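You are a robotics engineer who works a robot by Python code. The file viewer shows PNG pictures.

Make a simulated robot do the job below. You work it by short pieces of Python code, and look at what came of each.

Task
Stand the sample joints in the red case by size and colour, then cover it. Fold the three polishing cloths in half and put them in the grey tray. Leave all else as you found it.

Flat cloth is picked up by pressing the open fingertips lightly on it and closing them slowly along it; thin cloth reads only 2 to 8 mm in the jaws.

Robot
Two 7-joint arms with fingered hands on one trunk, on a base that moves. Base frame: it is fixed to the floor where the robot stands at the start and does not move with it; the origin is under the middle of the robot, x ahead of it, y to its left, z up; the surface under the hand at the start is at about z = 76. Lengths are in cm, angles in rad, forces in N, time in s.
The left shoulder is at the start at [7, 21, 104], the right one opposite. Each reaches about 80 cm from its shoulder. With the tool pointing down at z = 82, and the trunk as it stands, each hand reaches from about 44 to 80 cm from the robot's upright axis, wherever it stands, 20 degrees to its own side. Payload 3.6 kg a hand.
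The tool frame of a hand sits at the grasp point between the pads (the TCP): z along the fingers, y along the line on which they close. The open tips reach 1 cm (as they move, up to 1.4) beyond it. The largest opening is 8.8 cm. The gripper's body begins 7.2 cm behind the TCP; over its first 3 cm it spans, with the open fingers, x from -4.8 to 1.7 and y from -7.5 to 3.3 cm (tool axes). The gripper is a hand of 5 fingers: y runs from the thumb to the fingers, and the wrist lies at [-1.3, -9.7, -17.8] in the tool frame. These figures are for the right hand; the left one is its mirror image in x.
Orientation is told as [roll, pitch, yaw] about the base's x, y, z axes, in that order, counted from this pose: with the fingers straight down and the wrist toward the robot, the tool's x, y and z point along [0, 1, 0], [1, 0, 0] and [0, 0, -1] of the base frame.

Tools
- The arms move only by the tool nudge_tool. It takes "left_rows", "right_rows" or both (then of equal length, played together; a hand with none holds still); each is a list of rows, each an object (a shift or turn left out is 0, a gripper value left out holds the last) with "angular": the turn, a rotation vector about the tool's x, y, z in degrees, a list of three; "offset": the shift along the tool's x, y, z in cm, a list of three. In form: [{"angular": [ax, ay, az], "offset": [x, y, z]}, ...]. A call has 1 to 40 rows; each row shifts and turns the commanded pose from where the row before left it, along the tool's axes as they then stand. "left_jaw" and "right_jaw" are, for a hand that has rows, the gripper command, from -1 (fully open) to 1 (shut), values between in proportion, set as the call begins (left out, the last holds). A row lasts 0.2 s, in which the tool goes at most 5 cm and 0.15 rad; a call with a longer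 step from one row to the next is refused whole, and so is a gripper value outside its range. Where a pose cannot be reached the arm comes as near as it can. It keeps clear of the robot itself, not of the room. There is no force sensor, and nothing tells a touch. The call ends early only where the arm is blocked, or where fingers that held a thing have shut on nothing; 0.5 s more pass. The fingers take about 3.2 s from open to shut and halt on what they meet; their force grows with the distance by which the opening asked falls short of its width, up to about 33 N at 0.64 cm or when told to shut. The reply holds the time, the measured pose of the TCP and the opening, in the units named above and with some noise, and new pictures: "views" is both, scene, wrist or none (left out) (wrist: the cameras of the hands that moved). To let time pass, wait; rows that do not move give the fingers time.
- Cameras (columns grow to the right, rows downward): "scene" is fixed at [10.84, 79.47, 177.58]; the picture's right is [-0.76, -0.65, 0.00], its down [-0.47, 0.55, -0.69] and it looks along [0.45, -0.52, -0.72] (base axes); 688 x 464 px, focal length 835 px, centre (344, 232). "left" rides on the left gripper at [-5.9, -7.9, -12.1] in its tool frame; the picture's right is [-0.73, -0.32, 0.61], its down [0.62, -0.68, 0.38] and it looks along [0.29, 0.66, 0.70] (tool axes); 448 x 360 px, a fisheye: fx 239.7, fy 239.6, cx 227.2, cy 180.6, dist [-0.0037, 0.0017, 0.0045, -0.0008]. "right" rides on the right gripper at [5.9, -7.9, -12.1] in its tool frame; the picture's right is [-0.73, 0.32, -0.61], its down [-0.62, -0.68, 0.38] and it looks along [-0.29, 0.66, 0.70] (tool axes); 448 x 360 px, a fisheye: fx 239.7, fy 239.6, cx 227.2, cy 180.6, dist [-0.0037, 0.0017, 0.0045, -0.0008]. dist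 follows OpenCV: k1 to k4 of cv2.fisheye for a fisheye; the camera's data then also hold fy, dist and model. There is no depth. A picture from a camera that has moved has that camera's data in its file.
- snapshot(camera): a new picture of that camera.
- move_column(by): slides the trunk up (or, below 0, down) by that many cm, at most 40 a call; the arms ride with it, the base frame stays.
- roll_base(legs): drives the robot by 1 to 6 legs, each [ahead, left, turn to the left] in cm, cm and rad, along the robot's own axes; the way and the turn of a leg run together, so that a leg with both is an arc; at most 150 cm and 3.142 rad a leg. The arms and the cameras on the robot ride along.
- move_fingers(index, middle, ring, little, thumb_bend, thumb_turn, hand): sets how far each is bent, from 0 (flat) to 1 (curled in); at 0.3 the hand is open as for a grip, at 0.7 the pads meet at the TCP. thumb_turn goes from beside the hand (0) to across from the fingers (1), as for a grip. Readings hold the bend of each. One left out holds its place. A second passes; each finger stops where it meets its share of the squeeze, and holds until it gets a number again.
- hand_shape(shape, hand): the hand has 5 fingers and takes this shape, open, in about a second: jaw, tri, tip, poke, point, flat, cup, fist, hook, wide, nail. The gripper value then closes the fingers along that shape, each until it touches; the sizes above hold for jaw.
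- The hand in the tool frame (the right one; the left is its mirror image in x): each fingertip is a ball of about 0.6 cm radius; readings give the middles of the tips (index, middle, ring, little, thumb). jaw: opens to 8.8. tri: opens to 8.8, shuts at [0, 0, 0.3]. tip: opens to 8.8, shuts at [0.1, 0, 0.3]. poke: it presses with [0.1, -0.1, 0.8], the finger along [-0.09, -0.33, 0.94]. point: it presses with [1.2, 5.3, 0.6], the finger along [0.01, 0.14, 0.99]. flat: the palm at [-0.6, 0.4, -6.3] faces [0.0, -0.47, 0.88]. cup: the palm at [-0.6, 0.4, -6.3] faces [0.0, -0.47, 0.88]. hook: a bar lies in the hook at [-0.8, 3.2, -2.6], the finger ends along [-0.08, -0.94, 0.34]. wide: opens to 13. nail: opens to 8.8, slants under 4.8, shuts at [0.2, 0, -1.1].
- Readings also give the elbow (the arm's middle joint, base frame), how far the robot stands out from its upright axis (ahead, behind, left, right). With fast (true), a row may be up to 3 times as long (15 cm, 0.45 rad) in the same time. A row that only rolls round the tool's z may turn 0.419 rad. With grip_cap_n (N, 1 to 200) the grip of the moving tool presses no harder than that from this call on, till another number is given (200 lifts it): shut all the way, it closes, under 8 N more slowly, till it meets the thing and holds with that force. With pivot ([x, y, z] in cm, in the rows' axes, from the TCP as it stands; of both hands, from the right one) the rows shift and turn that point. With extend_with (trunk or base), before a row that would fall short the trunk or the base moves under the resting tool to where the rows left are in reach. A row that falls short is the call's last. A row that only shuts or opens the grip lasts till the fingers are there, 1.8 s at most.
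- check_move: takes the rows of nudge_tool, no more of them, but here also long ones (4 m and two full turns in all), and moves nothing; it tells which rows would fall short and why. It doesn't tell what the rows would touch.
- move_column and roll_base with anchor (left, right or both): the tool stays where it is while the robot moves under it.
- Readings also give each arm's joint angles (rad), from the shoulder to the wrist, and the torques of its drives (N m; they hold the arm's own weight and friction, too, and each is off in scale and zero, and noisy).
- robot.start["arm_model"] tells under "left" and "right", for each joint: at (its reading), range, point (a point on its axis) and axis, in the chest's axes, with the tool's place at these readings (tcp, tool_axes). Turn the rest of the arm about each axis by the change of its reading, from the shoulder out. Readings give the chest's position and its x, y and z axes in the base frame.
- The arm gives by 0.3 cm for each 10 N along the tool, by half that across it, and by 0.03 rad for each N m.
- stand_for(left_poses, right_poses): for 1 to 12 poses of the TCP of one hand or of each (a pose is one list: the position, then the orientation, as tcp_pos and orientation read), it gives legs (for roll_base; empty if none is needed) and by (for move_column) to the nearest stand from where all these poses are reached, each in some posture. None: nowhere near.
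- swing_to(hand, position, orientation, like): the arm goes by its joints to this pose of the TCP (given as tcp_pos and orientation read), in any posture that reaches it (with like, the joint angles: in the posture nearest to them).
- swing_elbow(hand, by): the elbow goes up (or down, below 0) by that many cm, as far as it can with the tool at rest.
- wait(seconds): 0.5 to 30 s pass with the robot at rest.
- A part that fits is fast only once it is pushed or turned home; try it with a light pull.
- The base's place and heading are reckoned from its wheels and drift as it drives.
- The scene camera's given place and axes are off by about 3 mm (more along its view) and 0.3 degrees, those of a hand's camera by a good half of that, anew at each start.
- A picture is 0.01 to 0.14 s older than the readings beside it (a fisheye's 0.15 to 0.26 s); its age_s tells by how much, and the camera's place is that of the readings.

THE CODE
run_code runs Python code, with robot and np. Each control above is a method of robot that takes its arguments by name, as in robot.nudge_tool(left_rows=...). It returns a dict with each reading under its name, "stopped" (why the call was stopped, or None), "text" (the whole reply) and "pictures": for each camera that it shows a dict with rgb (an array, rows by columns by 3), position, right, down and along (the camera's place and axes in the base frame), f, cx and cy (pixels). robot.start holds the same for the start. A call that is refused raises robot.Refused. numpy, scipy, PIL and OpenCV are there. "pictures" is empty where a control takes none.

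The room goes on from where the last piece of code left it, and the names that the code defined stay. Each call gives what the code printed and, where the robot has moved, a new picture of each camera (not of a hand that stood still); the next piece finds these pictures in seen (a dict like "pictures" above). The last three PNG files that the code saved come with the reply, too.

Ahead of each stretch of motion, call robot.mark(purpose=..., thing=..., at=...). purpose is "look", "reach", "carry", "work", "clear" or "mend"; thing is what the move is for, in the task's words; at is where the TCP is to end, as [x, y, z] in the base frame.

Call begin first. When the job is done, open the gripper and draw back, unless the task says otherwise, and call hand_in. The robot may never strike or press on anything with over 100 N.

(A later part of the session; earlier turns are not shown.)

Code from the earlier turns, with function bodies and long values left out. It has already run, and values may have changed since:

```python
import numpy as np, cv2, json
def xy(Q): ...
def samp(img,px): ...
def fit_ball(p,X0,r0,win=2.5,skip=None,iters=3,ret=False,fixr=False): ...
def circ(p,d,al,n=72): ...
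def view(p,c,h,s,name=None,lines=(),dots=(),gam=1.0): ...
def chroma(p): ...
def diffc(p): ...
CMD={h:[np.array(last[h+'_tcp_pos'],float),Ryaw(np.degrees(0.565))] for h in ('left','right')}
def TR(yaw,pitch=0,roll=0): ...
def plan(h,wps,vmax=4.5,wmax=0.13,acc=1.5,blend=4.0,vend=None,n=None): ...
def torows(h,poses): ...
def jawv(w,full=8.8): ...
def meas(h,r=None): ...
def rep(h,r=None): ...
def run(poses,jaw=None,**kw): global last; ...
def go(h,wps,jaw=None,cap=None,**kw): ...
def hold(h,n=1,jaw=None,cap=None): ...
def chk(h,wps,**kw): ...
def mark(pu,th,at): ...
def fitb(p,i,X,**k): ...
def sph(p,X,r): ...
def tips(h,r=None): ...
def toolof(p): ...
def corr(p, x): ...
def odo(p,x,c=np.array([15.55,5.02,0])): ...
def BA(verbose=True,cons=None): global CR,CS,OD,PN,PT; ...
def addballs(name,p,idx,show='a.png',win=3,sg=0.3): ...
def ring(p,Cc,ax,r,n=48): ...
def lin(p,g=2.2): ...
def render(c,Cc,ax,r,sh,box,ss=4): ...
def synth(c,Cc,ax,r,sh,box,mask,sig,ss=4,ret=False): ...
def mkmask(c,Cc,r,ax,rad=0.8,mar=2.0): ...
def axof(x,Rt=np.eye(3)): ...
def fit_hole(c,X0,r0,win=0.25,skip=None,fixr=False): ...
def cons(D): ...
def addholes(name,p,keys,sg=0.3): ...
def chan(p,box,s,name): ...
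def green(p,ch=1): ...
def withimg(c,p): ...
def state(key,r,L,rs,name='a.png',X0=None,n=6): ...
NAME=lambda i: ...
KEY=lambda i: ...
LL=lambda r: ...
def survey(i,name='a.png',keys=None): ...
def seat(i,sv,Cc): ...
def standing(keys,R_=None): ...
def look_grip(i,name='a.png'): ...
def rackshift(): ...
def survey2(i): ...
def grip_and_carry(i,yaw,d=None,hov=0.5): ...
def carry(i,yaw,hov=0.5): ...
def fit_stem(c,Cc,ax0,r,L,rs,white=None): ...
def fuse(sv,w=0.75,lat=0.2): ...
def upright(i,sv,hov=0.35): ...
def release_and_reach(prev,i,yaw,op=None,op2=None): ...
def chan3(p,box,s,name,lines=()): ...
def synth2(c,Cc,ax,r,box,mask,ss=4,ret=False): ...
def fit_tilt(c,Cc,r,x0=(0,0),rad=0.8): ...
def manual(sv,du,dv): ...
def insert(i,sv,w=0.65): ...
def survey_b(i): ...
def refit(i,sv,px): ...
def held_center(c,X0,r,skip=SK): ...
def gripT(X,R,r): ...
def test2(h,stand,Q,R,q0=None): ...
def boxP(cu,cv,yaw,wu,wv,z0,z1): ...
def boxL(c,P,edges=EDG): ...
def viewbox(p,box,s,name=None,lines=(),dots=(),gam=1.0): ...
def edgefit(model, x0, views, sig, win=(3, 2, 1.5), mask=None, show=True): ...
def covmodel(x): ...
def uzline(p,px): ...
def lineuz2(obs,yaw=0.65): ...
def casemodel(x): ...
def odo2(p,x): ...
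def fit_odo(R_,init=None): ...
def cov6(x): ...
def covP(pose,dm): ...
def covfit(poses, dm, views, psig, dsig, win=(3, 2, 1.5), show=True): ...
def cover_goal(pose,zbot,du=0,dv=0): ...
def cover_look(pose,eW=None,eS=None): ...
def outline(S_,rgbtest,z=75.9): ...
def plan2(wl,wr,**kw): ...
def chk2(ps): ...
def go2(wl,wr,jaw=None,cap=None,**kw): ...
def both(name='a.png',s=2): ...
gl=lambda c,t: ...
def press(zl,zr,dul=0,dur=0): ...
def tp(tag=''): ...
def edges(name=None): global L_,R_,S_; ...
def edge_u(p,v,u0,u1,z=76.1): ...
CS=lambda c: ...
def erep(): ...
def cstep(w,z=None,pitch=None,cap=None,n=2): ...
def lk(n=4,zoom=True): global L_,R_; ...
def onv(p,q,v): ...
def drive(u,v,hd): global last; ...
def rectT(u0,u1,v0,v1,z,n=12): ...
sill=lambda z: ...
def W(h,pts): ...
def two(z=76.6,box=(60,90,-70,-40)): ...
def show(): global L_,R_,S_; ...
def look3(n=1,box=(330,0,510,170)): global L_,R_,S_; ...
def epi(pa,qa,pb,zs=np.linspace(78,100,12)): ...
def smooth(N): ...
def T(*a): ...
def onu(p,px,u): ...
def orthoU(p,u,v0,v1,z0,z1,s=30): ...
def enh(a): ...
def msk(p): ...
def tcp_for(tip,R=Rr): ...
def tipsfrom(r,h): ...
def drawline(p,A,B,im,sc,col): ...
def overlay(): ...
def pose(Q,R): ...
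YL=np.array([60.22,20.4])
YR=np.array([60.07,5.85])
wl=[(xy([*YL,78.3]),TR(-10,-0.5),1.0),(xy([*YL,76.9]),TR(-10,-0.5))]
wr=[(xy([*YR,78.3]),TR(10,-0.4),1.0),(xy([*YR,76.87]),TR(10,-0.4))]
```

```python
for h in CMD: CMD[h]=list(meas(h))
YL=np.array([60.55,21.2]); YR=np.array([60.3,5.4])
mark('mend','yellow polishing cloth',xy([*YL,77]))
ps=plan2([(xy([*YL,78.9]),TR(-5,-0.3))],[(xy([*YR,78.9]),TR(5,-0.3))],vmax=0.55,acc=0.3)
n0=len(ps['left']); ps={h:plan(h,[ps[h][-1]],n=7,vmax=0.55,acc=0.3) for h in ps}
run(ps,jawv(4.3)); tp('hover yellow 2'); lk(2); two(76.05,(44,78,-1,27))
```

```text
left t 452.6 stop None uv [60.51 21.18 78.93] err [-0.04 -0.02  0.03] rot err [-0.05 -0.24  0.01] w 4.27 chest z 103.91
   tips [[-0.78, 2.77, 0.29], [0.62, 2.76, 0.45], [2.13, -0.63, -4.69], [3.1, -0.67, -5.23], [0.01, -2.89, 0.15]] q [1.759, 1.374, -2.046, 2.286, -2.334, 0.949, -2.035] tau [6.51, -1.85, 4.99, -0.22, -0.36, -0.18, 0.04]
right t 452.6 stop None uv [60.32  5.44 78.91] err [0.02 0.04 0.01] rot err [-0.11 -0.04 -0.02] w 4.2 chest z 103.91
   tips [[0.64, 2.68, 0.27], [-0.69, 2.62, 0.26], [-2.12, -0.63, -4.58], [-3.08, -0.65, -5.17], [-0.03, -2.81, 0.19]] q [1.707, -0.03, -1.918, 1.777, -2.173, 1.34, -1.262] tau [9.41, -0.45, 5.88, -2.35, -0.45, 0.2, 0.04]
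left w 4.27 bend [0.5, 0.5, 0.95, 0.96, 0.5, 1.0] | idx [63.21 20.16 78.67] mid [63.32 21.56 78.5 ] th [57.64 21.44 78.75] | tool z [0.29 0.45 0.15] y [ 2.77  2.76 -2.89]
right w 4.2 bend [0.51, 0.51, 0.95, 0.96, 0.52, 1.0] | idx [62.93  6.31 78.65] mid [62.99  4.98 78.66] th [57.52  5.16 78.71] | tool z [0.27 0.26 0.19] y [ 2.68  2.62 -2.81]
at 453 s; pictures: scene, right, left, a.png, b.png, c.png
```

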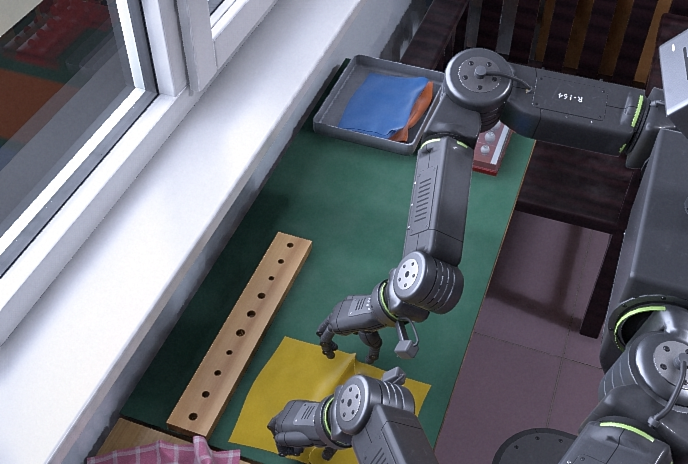

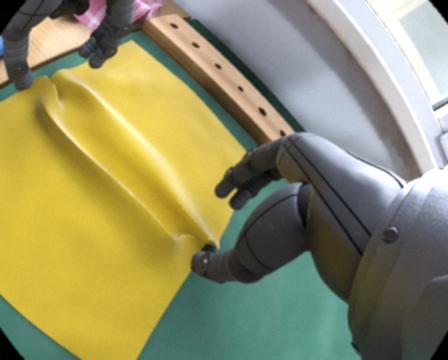

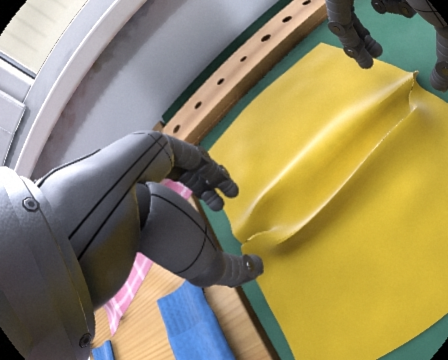

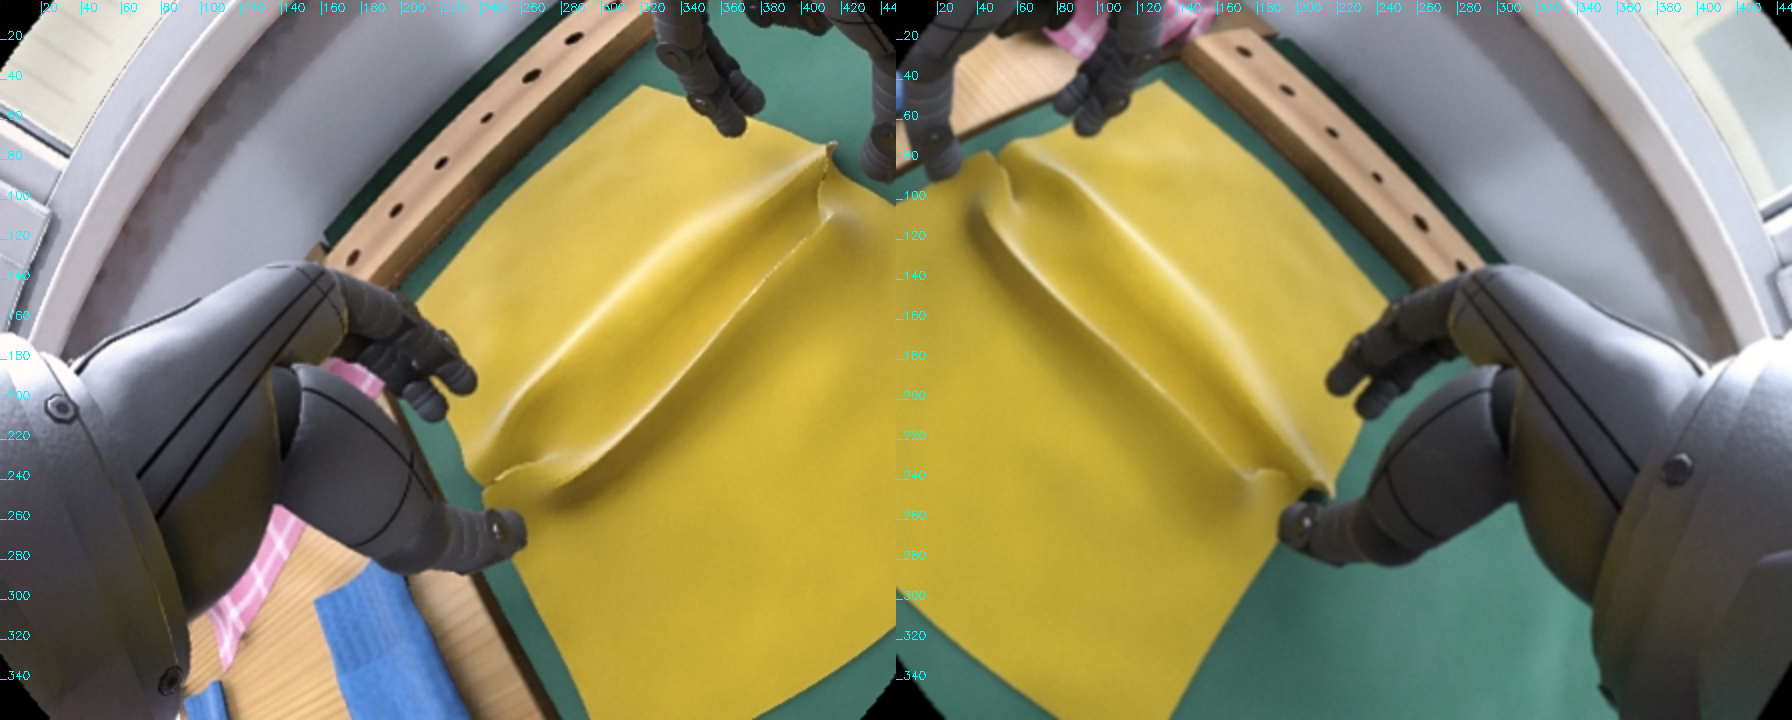

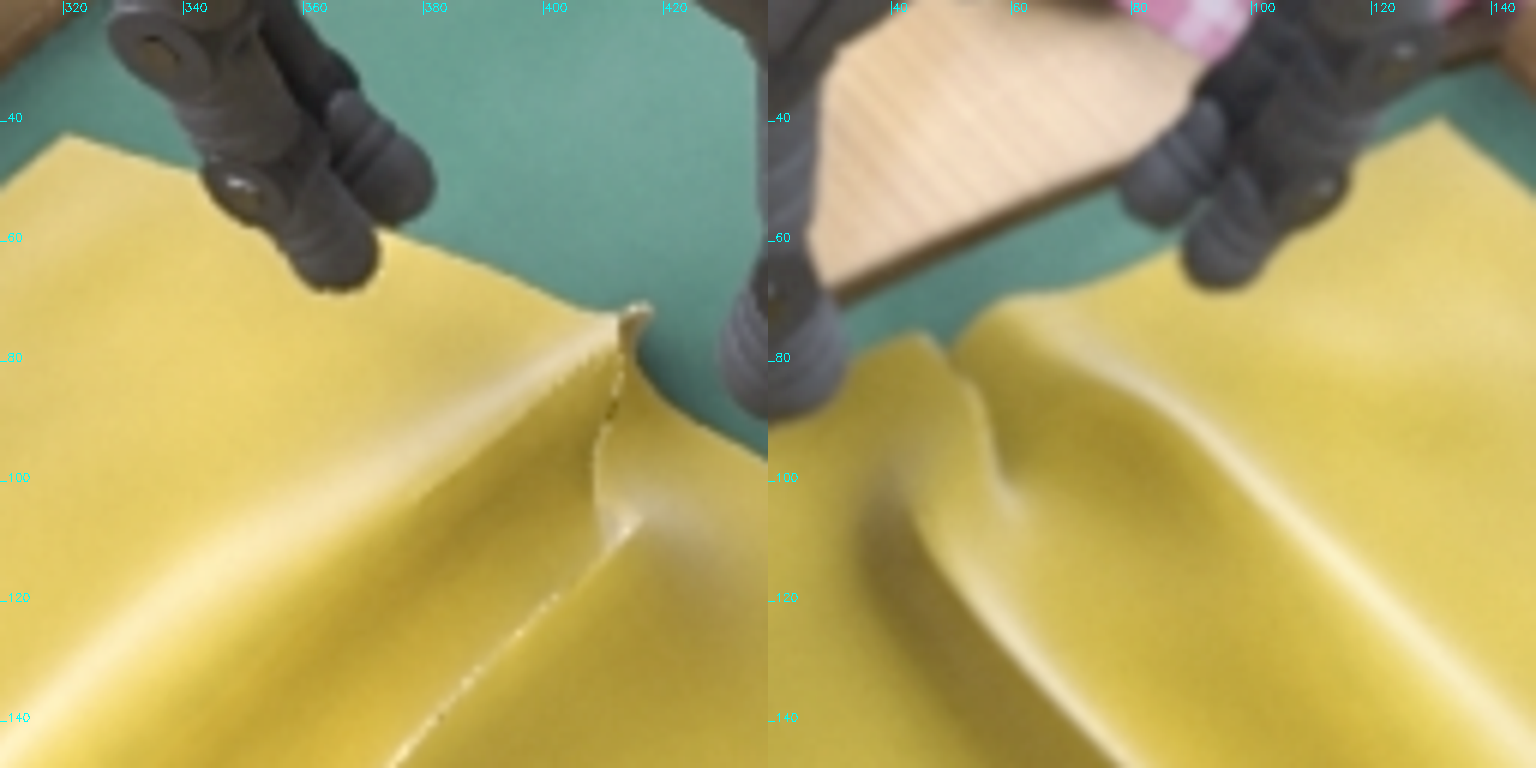

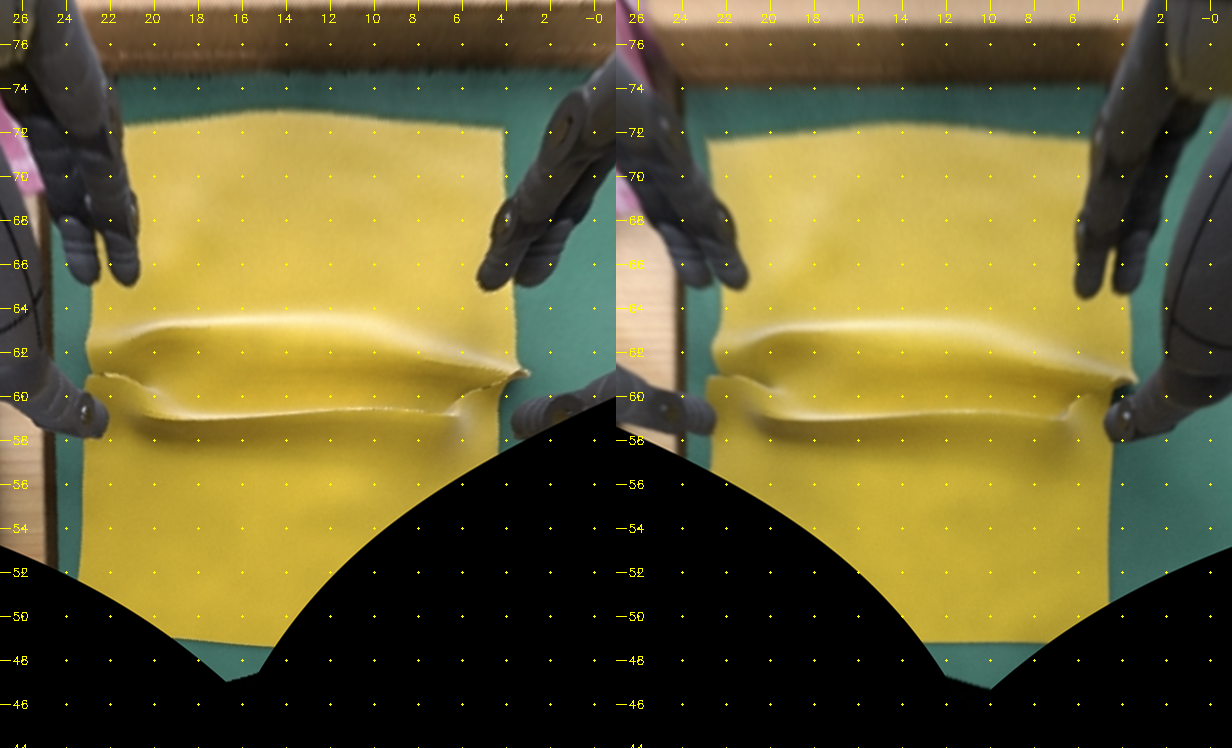

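```python
go2([(xy([*YL,76.95]),TR(-5,-0.6))],[(xy([*YR,76.9]),TR(5,-0.4))],vmax=0.7,acc=0.4,vend=0.3)
tp('press yellow 2'); lk(1)
```

```text
left t 453.9 stop None uv [60.56 21.19 77.09] err [ 0.01 -0.01  0.14] rot err [ 0.01 -0.03  0.01] w 4.27 chest z 103.96
   tips [[-0.78, 2.77, 0.29], [0.62, 2.76, 0.45], [2.13, -0.63, -4.69], [3.1, -0.67, -5.23], [0.01, -2.89, 0.15]] q [1.709, 1.354, -2.063, 2.264, -2.405, 0.911, -1.991] tau [5.63, -1.15, 3.72, 0.23, -0.22, 0.01, 0.02]
right t 453.9 stop None uv [60.31  5.39 77.06] err [ 0.01 -0.01  0.16] rot err [-0.15  0.05 -0.02] w 4.2 chest z 103.96
   tips [[0.64, 2.68, 0.27], [-0.69, 2.62, 0.26], [-2.12, -0.63, -4.58], [-3.08, -0.65, -5.17], [-0.03, -2.81, 0.19]] q [1.646, -0.03, -1.925, 1.759, -2.231, 1.347, -1.262] tau [8.34, -1.35, 4.49, -1.14, -0.04, -0.19, -0.05]
left w 4.27 bend [0.5, 0.5, 0.95, 0.96, 0.5, 1.0] | idx [63.25 20.17 76.83] mid [63.37 21.56 76.67] th [57.68 21.45 76.91] | tool z [0.29 0.45 0.15] y [ 2.77  2.76 -2.89]
right w 4.2 bend [0.51, 0.51, 0.95, 0.96, 0.51, 1.0] | idx [62.93  6.26 76.8 ] mid [62.98  4.93 76.81] th [57.51  5.11 76.86] | tool z [0.27 0.26 0.19] y [ 2.68  2.62 -2.81]
at 454 s; pictures: scene, right, left, a.png, b.png
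```

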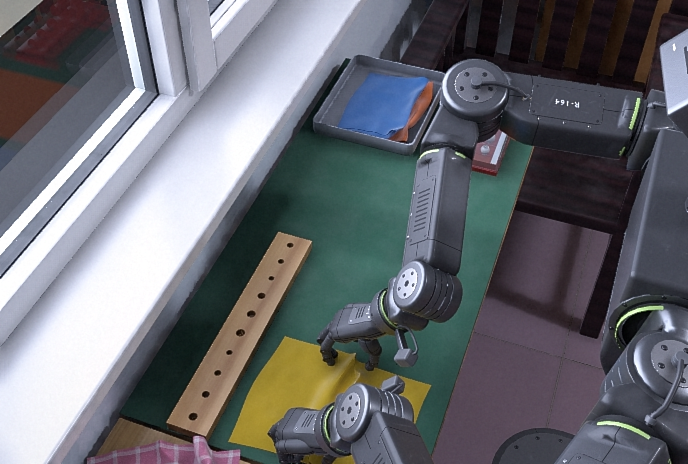

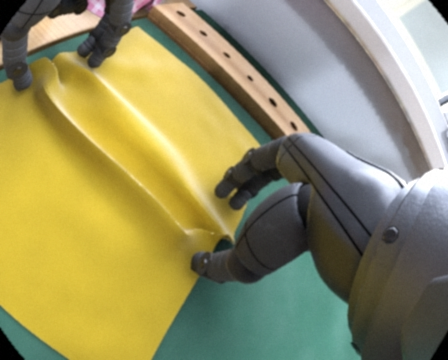

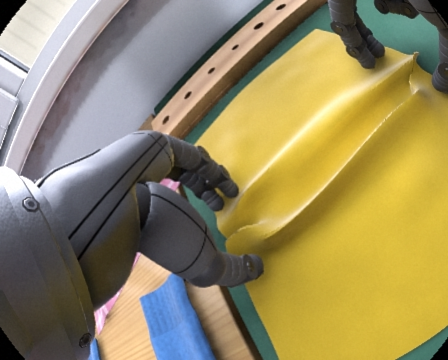

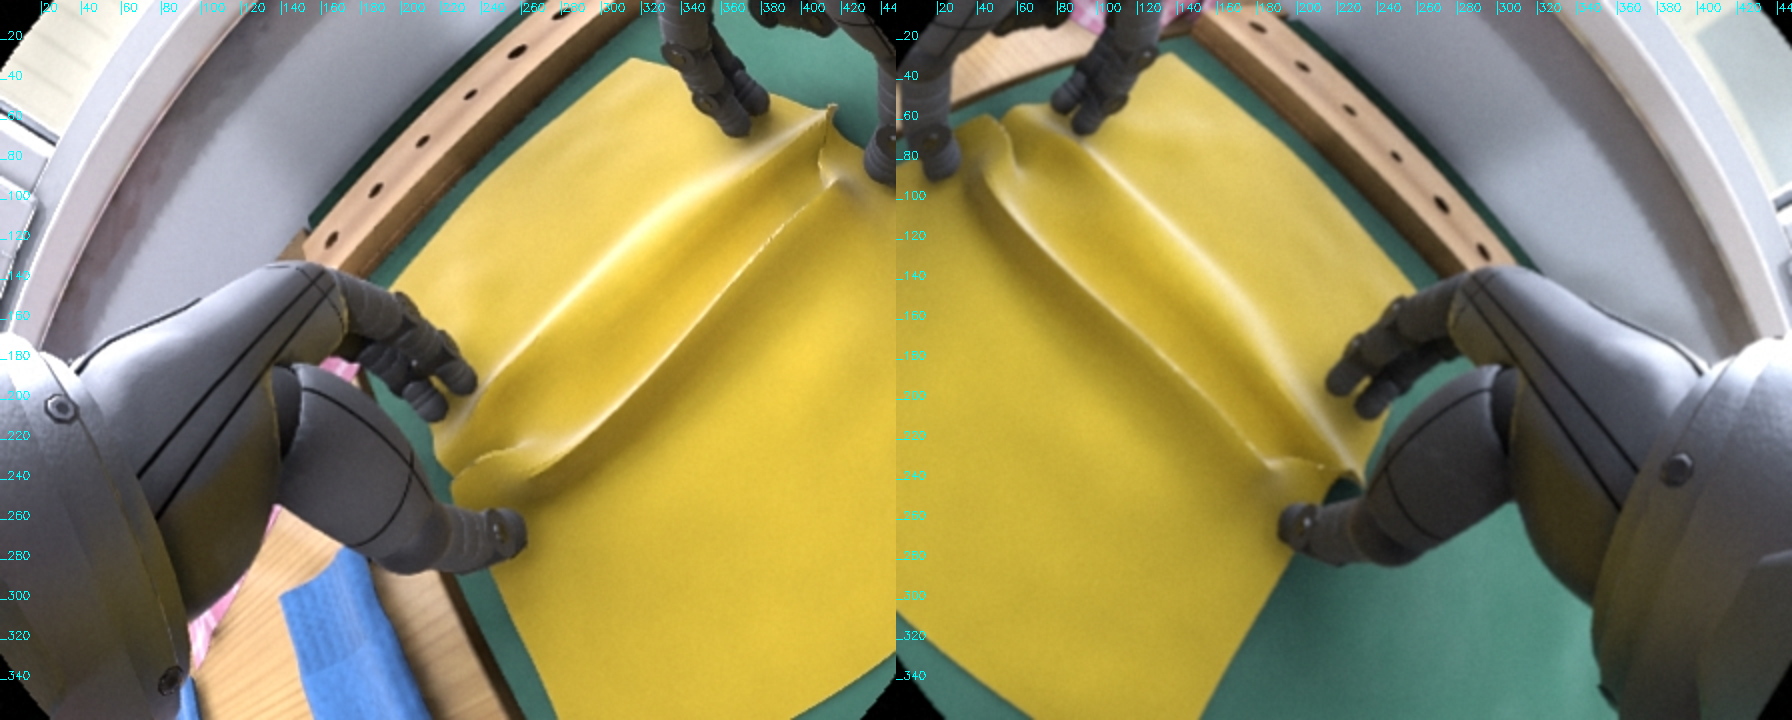

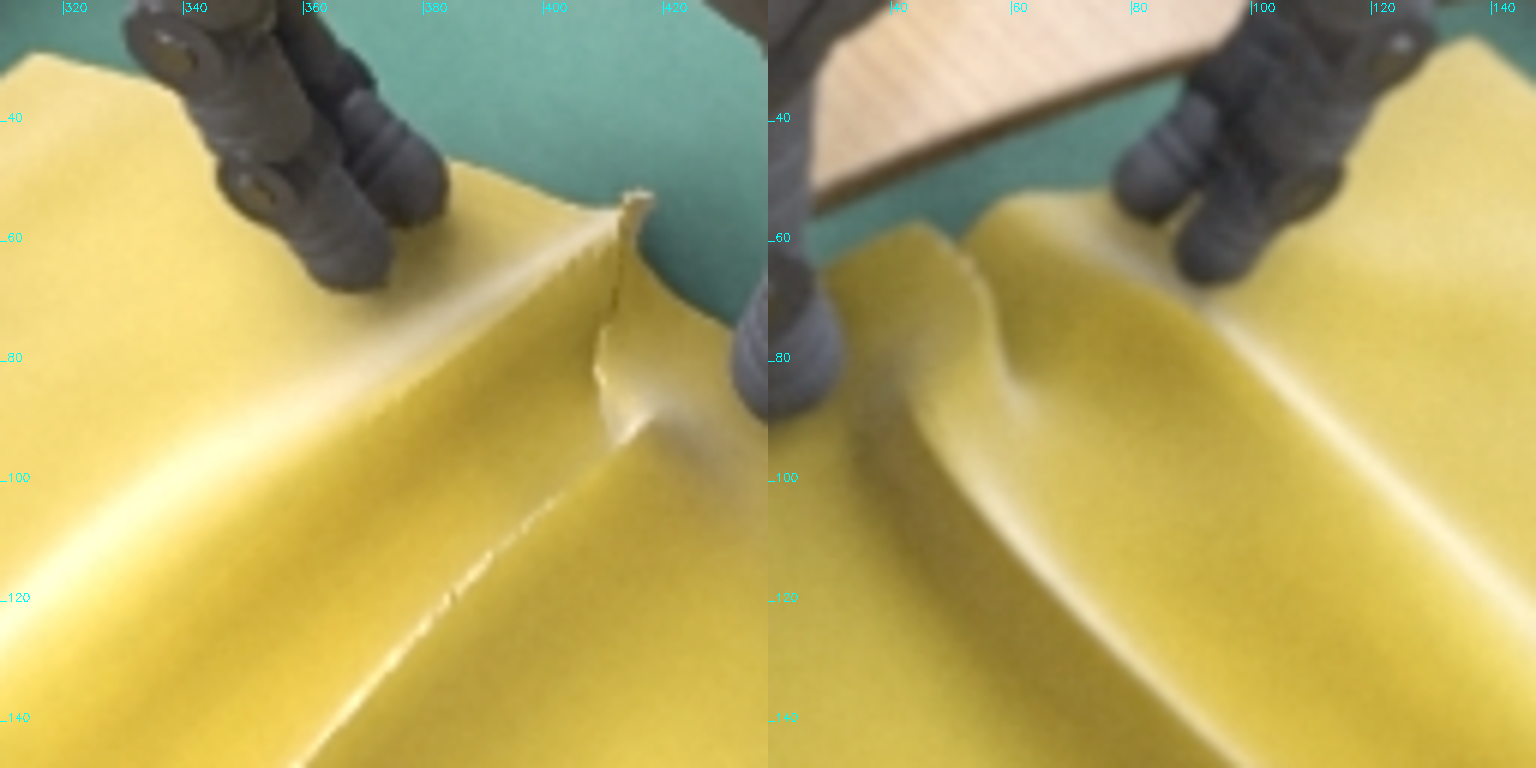

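```python
n=14; ps={'left':[],'right':[]}
for i in range(1,n+1):
    s=i/n; t=min(1,i/2)
    ps['left'].append((xy([YL[0]+0.5*s,YL[1],76.95-0.04*t]),TR(-5,-0.6-1.2*t)))
    ps['right'].append((xy([YR[0]+0.4*s,YR[1],76.9]),TR(5,-0.4-0.3*t)))
run(ps,jawv(0),grip_cap_n=6); tp('close yellow 2'); lk(1); two(76.05,(44,78,-1,27))
```

```text
left t 457.3 stop None uv [61.02 21.06 77.13] err [-0.03 -0.14  0.22] rot err [-0.05  0.19 -0.1 ] w 0.14 chest z 103.94
   tips [[-0.64, -0.38, -0.02], [0.76, -0.41, 0.21], [2.12, -0.59, -5.39], [3.07, -0.6, -5.9], [-0.14, -1.91, 0.19]] q [1.7, 1.346, -2.058, 2.255, -2.428, 0.902, -1.976] tau [5.78, -0.4, 3.98, -0.51, -0.56, -0.02, -0.01]
right t 457.3 stop None uv [60.67  5.39 77.06] err [-0.03 -0.01  0.16] rot err [-0.01  0.01 -0.02] w 0.32 chest z 103.94
   tips [[0.6, 0.3, 0.27], [-0.7, -0.2, 0.29], [-2.12, -0.51, -5.23], [-3.03, -0.65, -5.85], [0.12, -1.39, 0.18]] q [1.644, -0.028, -1.929, 1.749, -2.236, 1.339, -1.267] tau [9.1, 0.35, 4.8, -1.06, -0.12, 0.21, -0.07]
left w 0.14 bend [0.72, 0.73, 1.0, 1.0, 0.6, 1.0] | idx [60.59 20.46 77.14] mid [60.69 21.85 76.91] th [59.11 21.09 76.89] | tool z [-0.02  0.21  0.19] y [-0.38 -0.41 -1.91]
right w 0.32 bend [0.71, 0.72, 1.0, 1.0, 0.61, 1.0] | idx [60.92  6.02 76.79] mid [60.54  4.68 76.77] th [59.28  5.39 76.86] | tool z [0.27 0.29 0.18] y [ 0.3  -0.2  -1.39]
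at 457 s; pictures: scene, right, left, a.png, b.png, c.png
```

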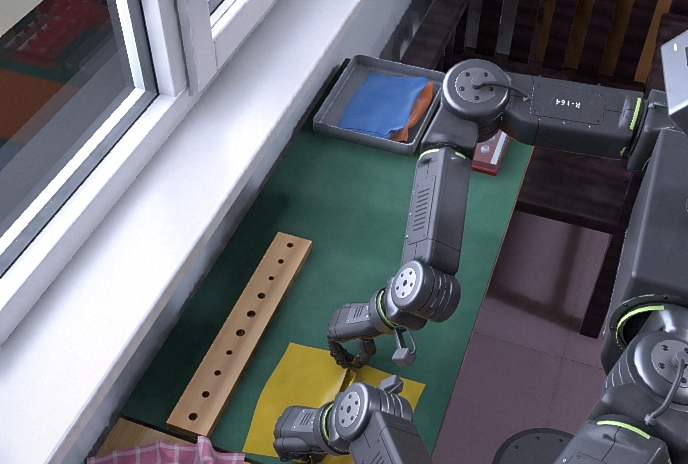

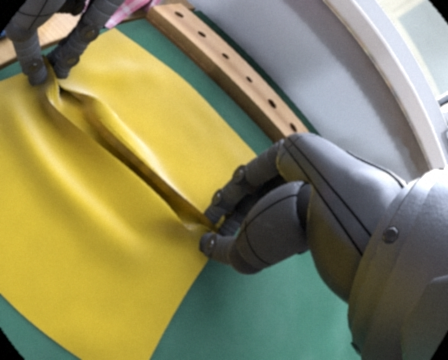

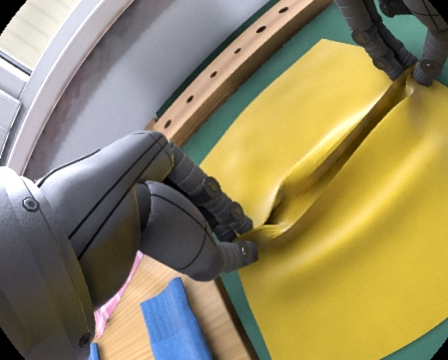

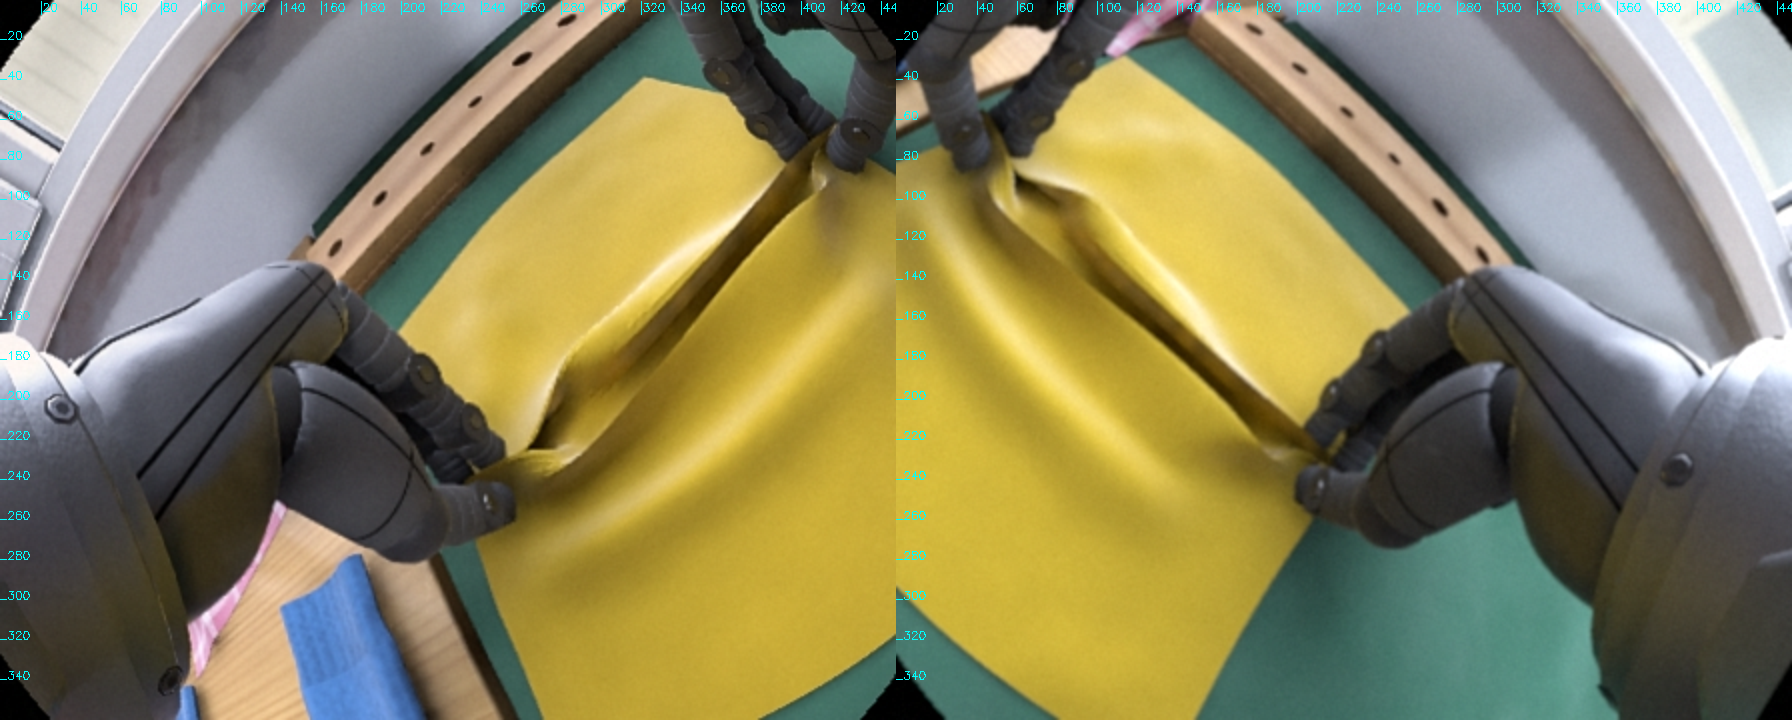

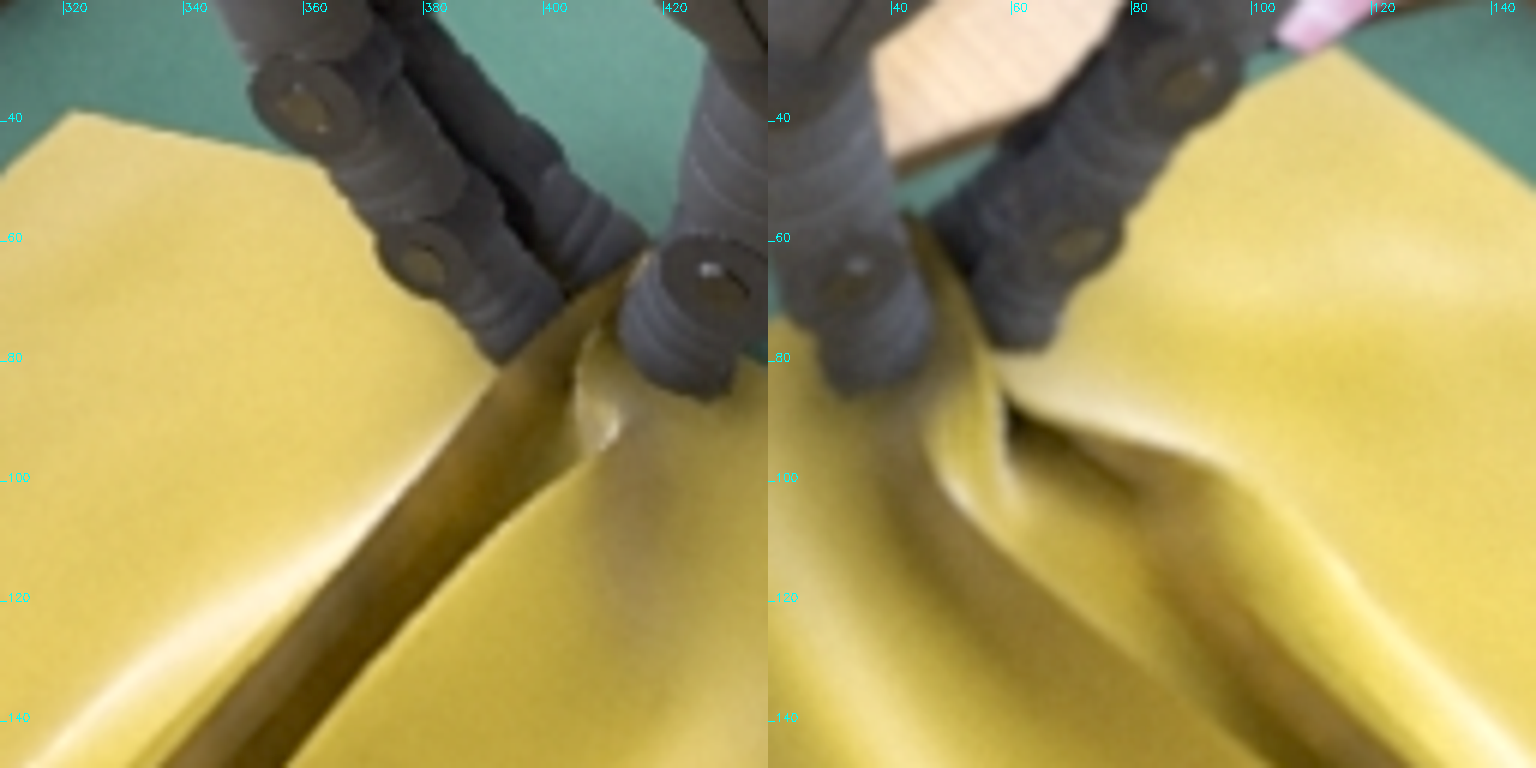

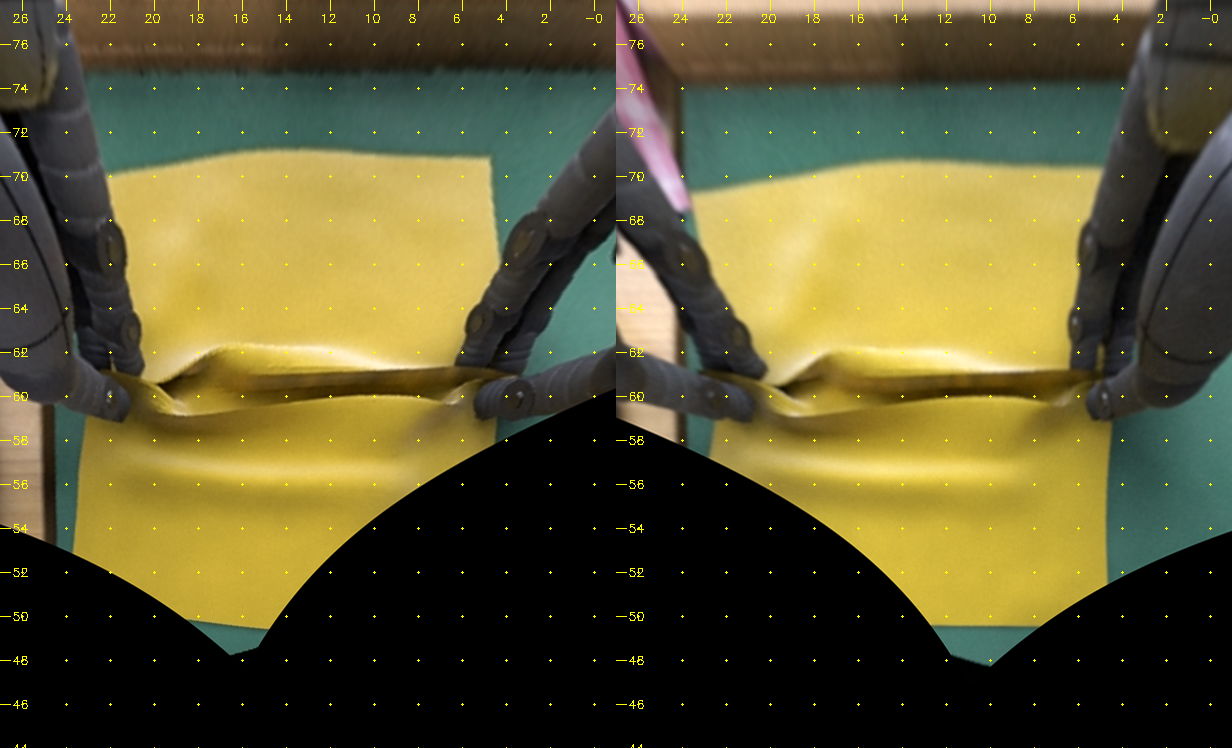

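```python
mark('carry','yellow polishing cloth',xy([70,-46,93]))
go2([(CMD['left'][0]+[0,0,4.2],None)],[(CMD['right'][0]+[0,0,4.2],None)],vmax=0.8,acc=0.3)
tp('lift yellow 2'); lk(1); two(76.05,(44,78,-1,27))
```

```text
left t 459.5 stop None uv [61.1  21.17 81.11] err [ 0.05 -0.03  0.  ] rot err [-0.02  0.08  0.01] w 0.0 chest z 103.86
   tips [[-0.68, -0.27, 0.19], [0.87, -0.28, 0.3], [2.02, -0.39, -5.54], [3.02, -0.45, -5.88], [-0.1, -1.62, 0.2]] q [1.784, 1.384, -1.995, 2.295, -2.279, 0.979, -2.073] tau [7.23, -1.19, 5.02, -0.15, -0.4, -0.3, 0.05]
right t 459.5 stop None uv [60.77  5.4  81.07] err [ 0.07  0.   -0.03] rot err [-0.01  0.01 -0.02] w 0.0 chest z 103.86
   tips [[0.62, 0.14, 0.34], [-0.63, -0.21, 0.34], [-2.14, -0.4, -5.44], [-3.15, -0.44, -5.81], [0.15, -1.4, 0.31]] q [1.77, -0.023, -1.906, 1.784, -2.119, 1.328, -1.276] tau [10.06, 0.1, 6.32, -1.98, -0.48, 0.21, -0.03]
left w 0.0 bend [0.72, 0.73, 1.0, 1.0, 0.6, 1.0] | idx [60.78 20.51 80.91] mid [60.91 22.06 80.8 ] th [59.49 21.21 80.86] | tool z [0.19 0.3  0.2 ] y [-0.27 -0.28 -1.62]
right w 0.0 bend [0.71, 0.72, 1.0, 1.0, 0.64, 1.0] | idx [60.86  6.03 80.73] mid [60.62  4.75 80.73] th [59.37  5.43 80.74] | tool z [0.34 0.34 0.31] y [ 0.14 -0.21 -1.4 ]
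at 459 s; pictures: scene, right, left, a.png, b.png, c.png
```

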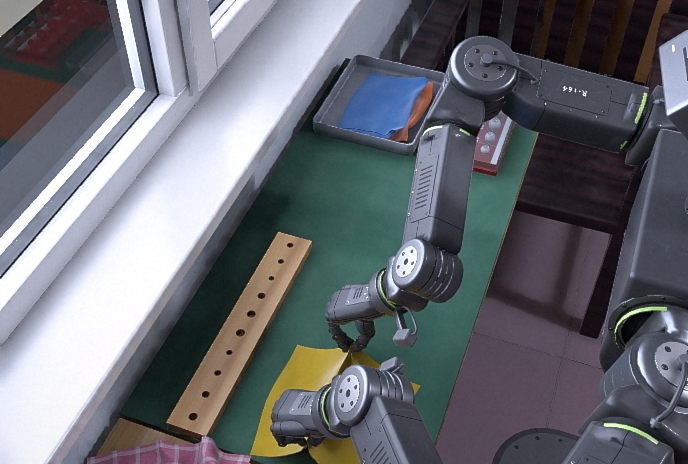

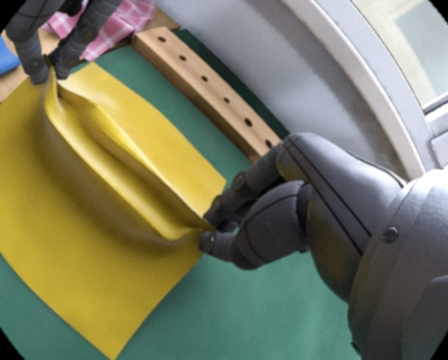

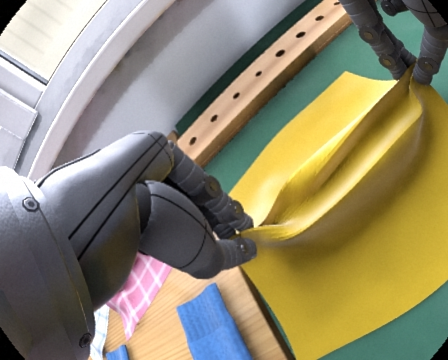

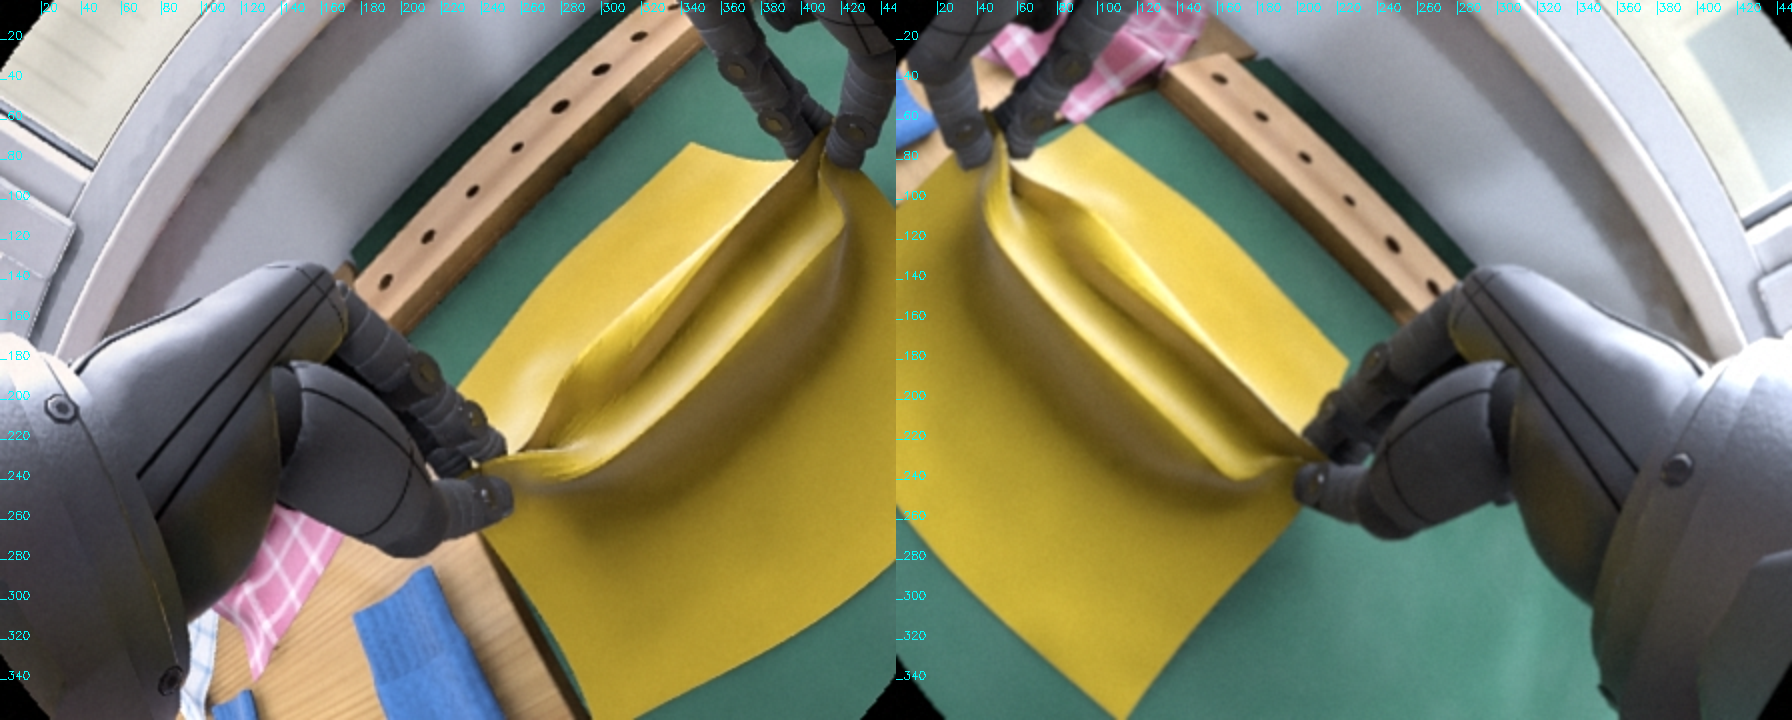

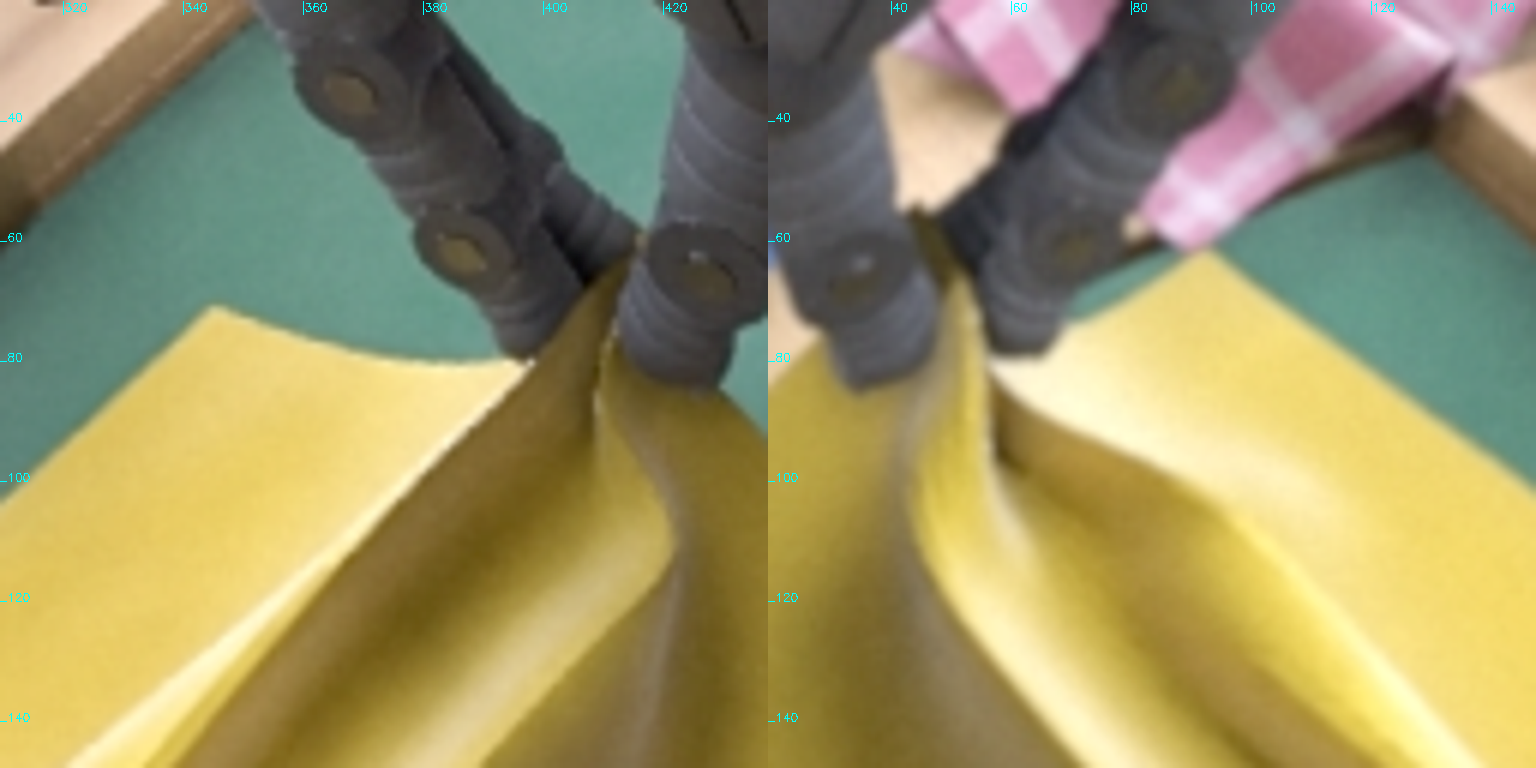

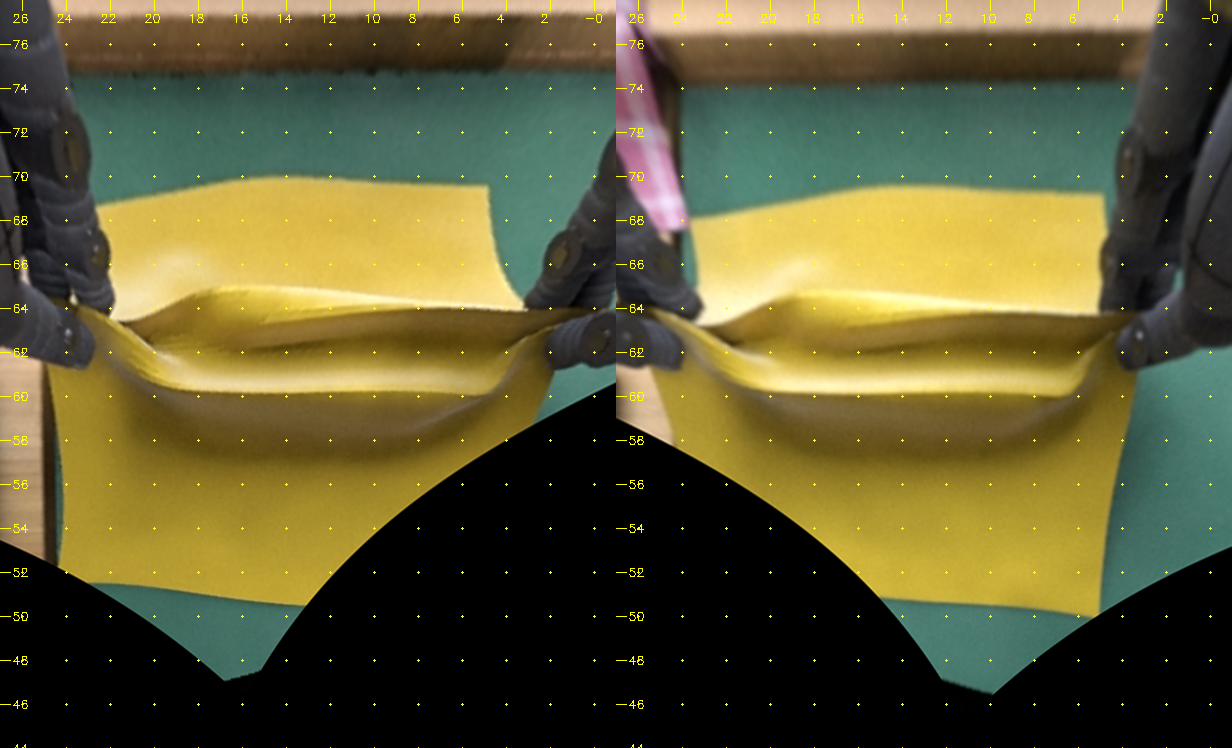

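```python
wl=[(xy([61.5,21.2,93]),TR(-5,-2),4.0),(xy([69,5,94]),TR(-5,-4),8),(xy([72,-20.9,93.5]),TR(-5,-6))]
wr=[(xy([61.2,5.4,93]),TR(5,-1),4.0),(xy([68.8,-10.8,94]),TR(5,-4),8),(xy([71.9,-36.7,93.5]),TR(5,-6))]
ps=plan2(wl,wr,vmax=3.4,acc=0.7,vend=0.6)
print(len(ps['left']),[round(float(np.linalg.norm(a[0]-b[0])),1) for a,b in zip(ps['left'],ps['right'])])
r=robot.check_move(left_rows=torows('left',ps['left']),right_rows=torows('right',ps['right']))['text']; print(r[:200])
if r.startswith('every row'):
    run(ps); look3(1,box=(280,60,460,240)); tp('hang yellow')
```

```text
21 [15.8, 15.8, 15.8, 15.8, 15.8, 15.8, 15.8, 15.8, 15.8, 15.8, 15.8, 15.8, 15.8, 15.8, 15.8, 15.8, 15.8, 15.8, 15.8, 15.8, 15.8]
every row is in reach
left fingertips at the last pose, as now bent (base frame): [[74.8, 4.2, 93.2], [74.4, 5.6, 93.1], [73.4, 6.7, 98.8], [73.1, 7.6, 99.2], [73.3, 4.4, 93.0]]
right fingertips at th
left t 465.0 stop None uv [ 72.05 -20.97  93.47] err [ 0.05 -0.07 -0.03] rot err [ 0.25  0.17 -0.07] w 0.0 chest z 103.89
   tips [[-0.68, -0.27, 0.19], [0.87, -0.28, 0.3], [2.02, -0.39, -5.54], [3.02, -0.45, -5.88], [-0.1, -1.62, 0.2]] q [1.887, -0.075, -1.759, 1.328, -1.962, 1.279, -1.71] tau [14.51, 2.45, 4.82, -1.86, -0.5, -0.08, 0.01]
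right t 465.0 stop None uv [ 71.89 -36.64  93.48] err [-0.01  0.06 -0.02] rot err [ 0.13 -0.02 -0.18] w 0.0 chest z 103.89
   tips [[0.62, 0.14, 0.34], [-0.63, -0.21, 0.34], [-2.14, -0.4, -5.44], [-3.15, -0.44, -5.81], [0.06, -1.33, 0.24]] q [2.168, 1.136, -2.105, 1.878, -1.831, 0.913, -2.381] tau [7.23, -7.51, 7.28, -2.24, -0.27, -0.54, -0.03]
left w 0.0 bend [0.72, 0.72, 1.0, 1.0, 0.6, 1.0] | idx [ 71.75 -21.62  93.25] mid [ 71.88 -20.08  93.15] th [ 70.46 -20.93  93.1 ] | tool z [0.19 0.3  0.2 ] y [-0.27 -0.28 -1.62]
right w 0.0 bend [0.71, 0.72, 1.0, 1.0, 0.64, 1.0] | idx [ 72.02 -36.01  93.16] mid [ 71.78 -37.28  93.12] th [ 70.6  -36.69  93.1 ] | tool z [0.34 0.34 0.24] y [ 0.14 -0.21 -1.33]
at 465 s; pictures: scene, right, left, a.png, s.png
```

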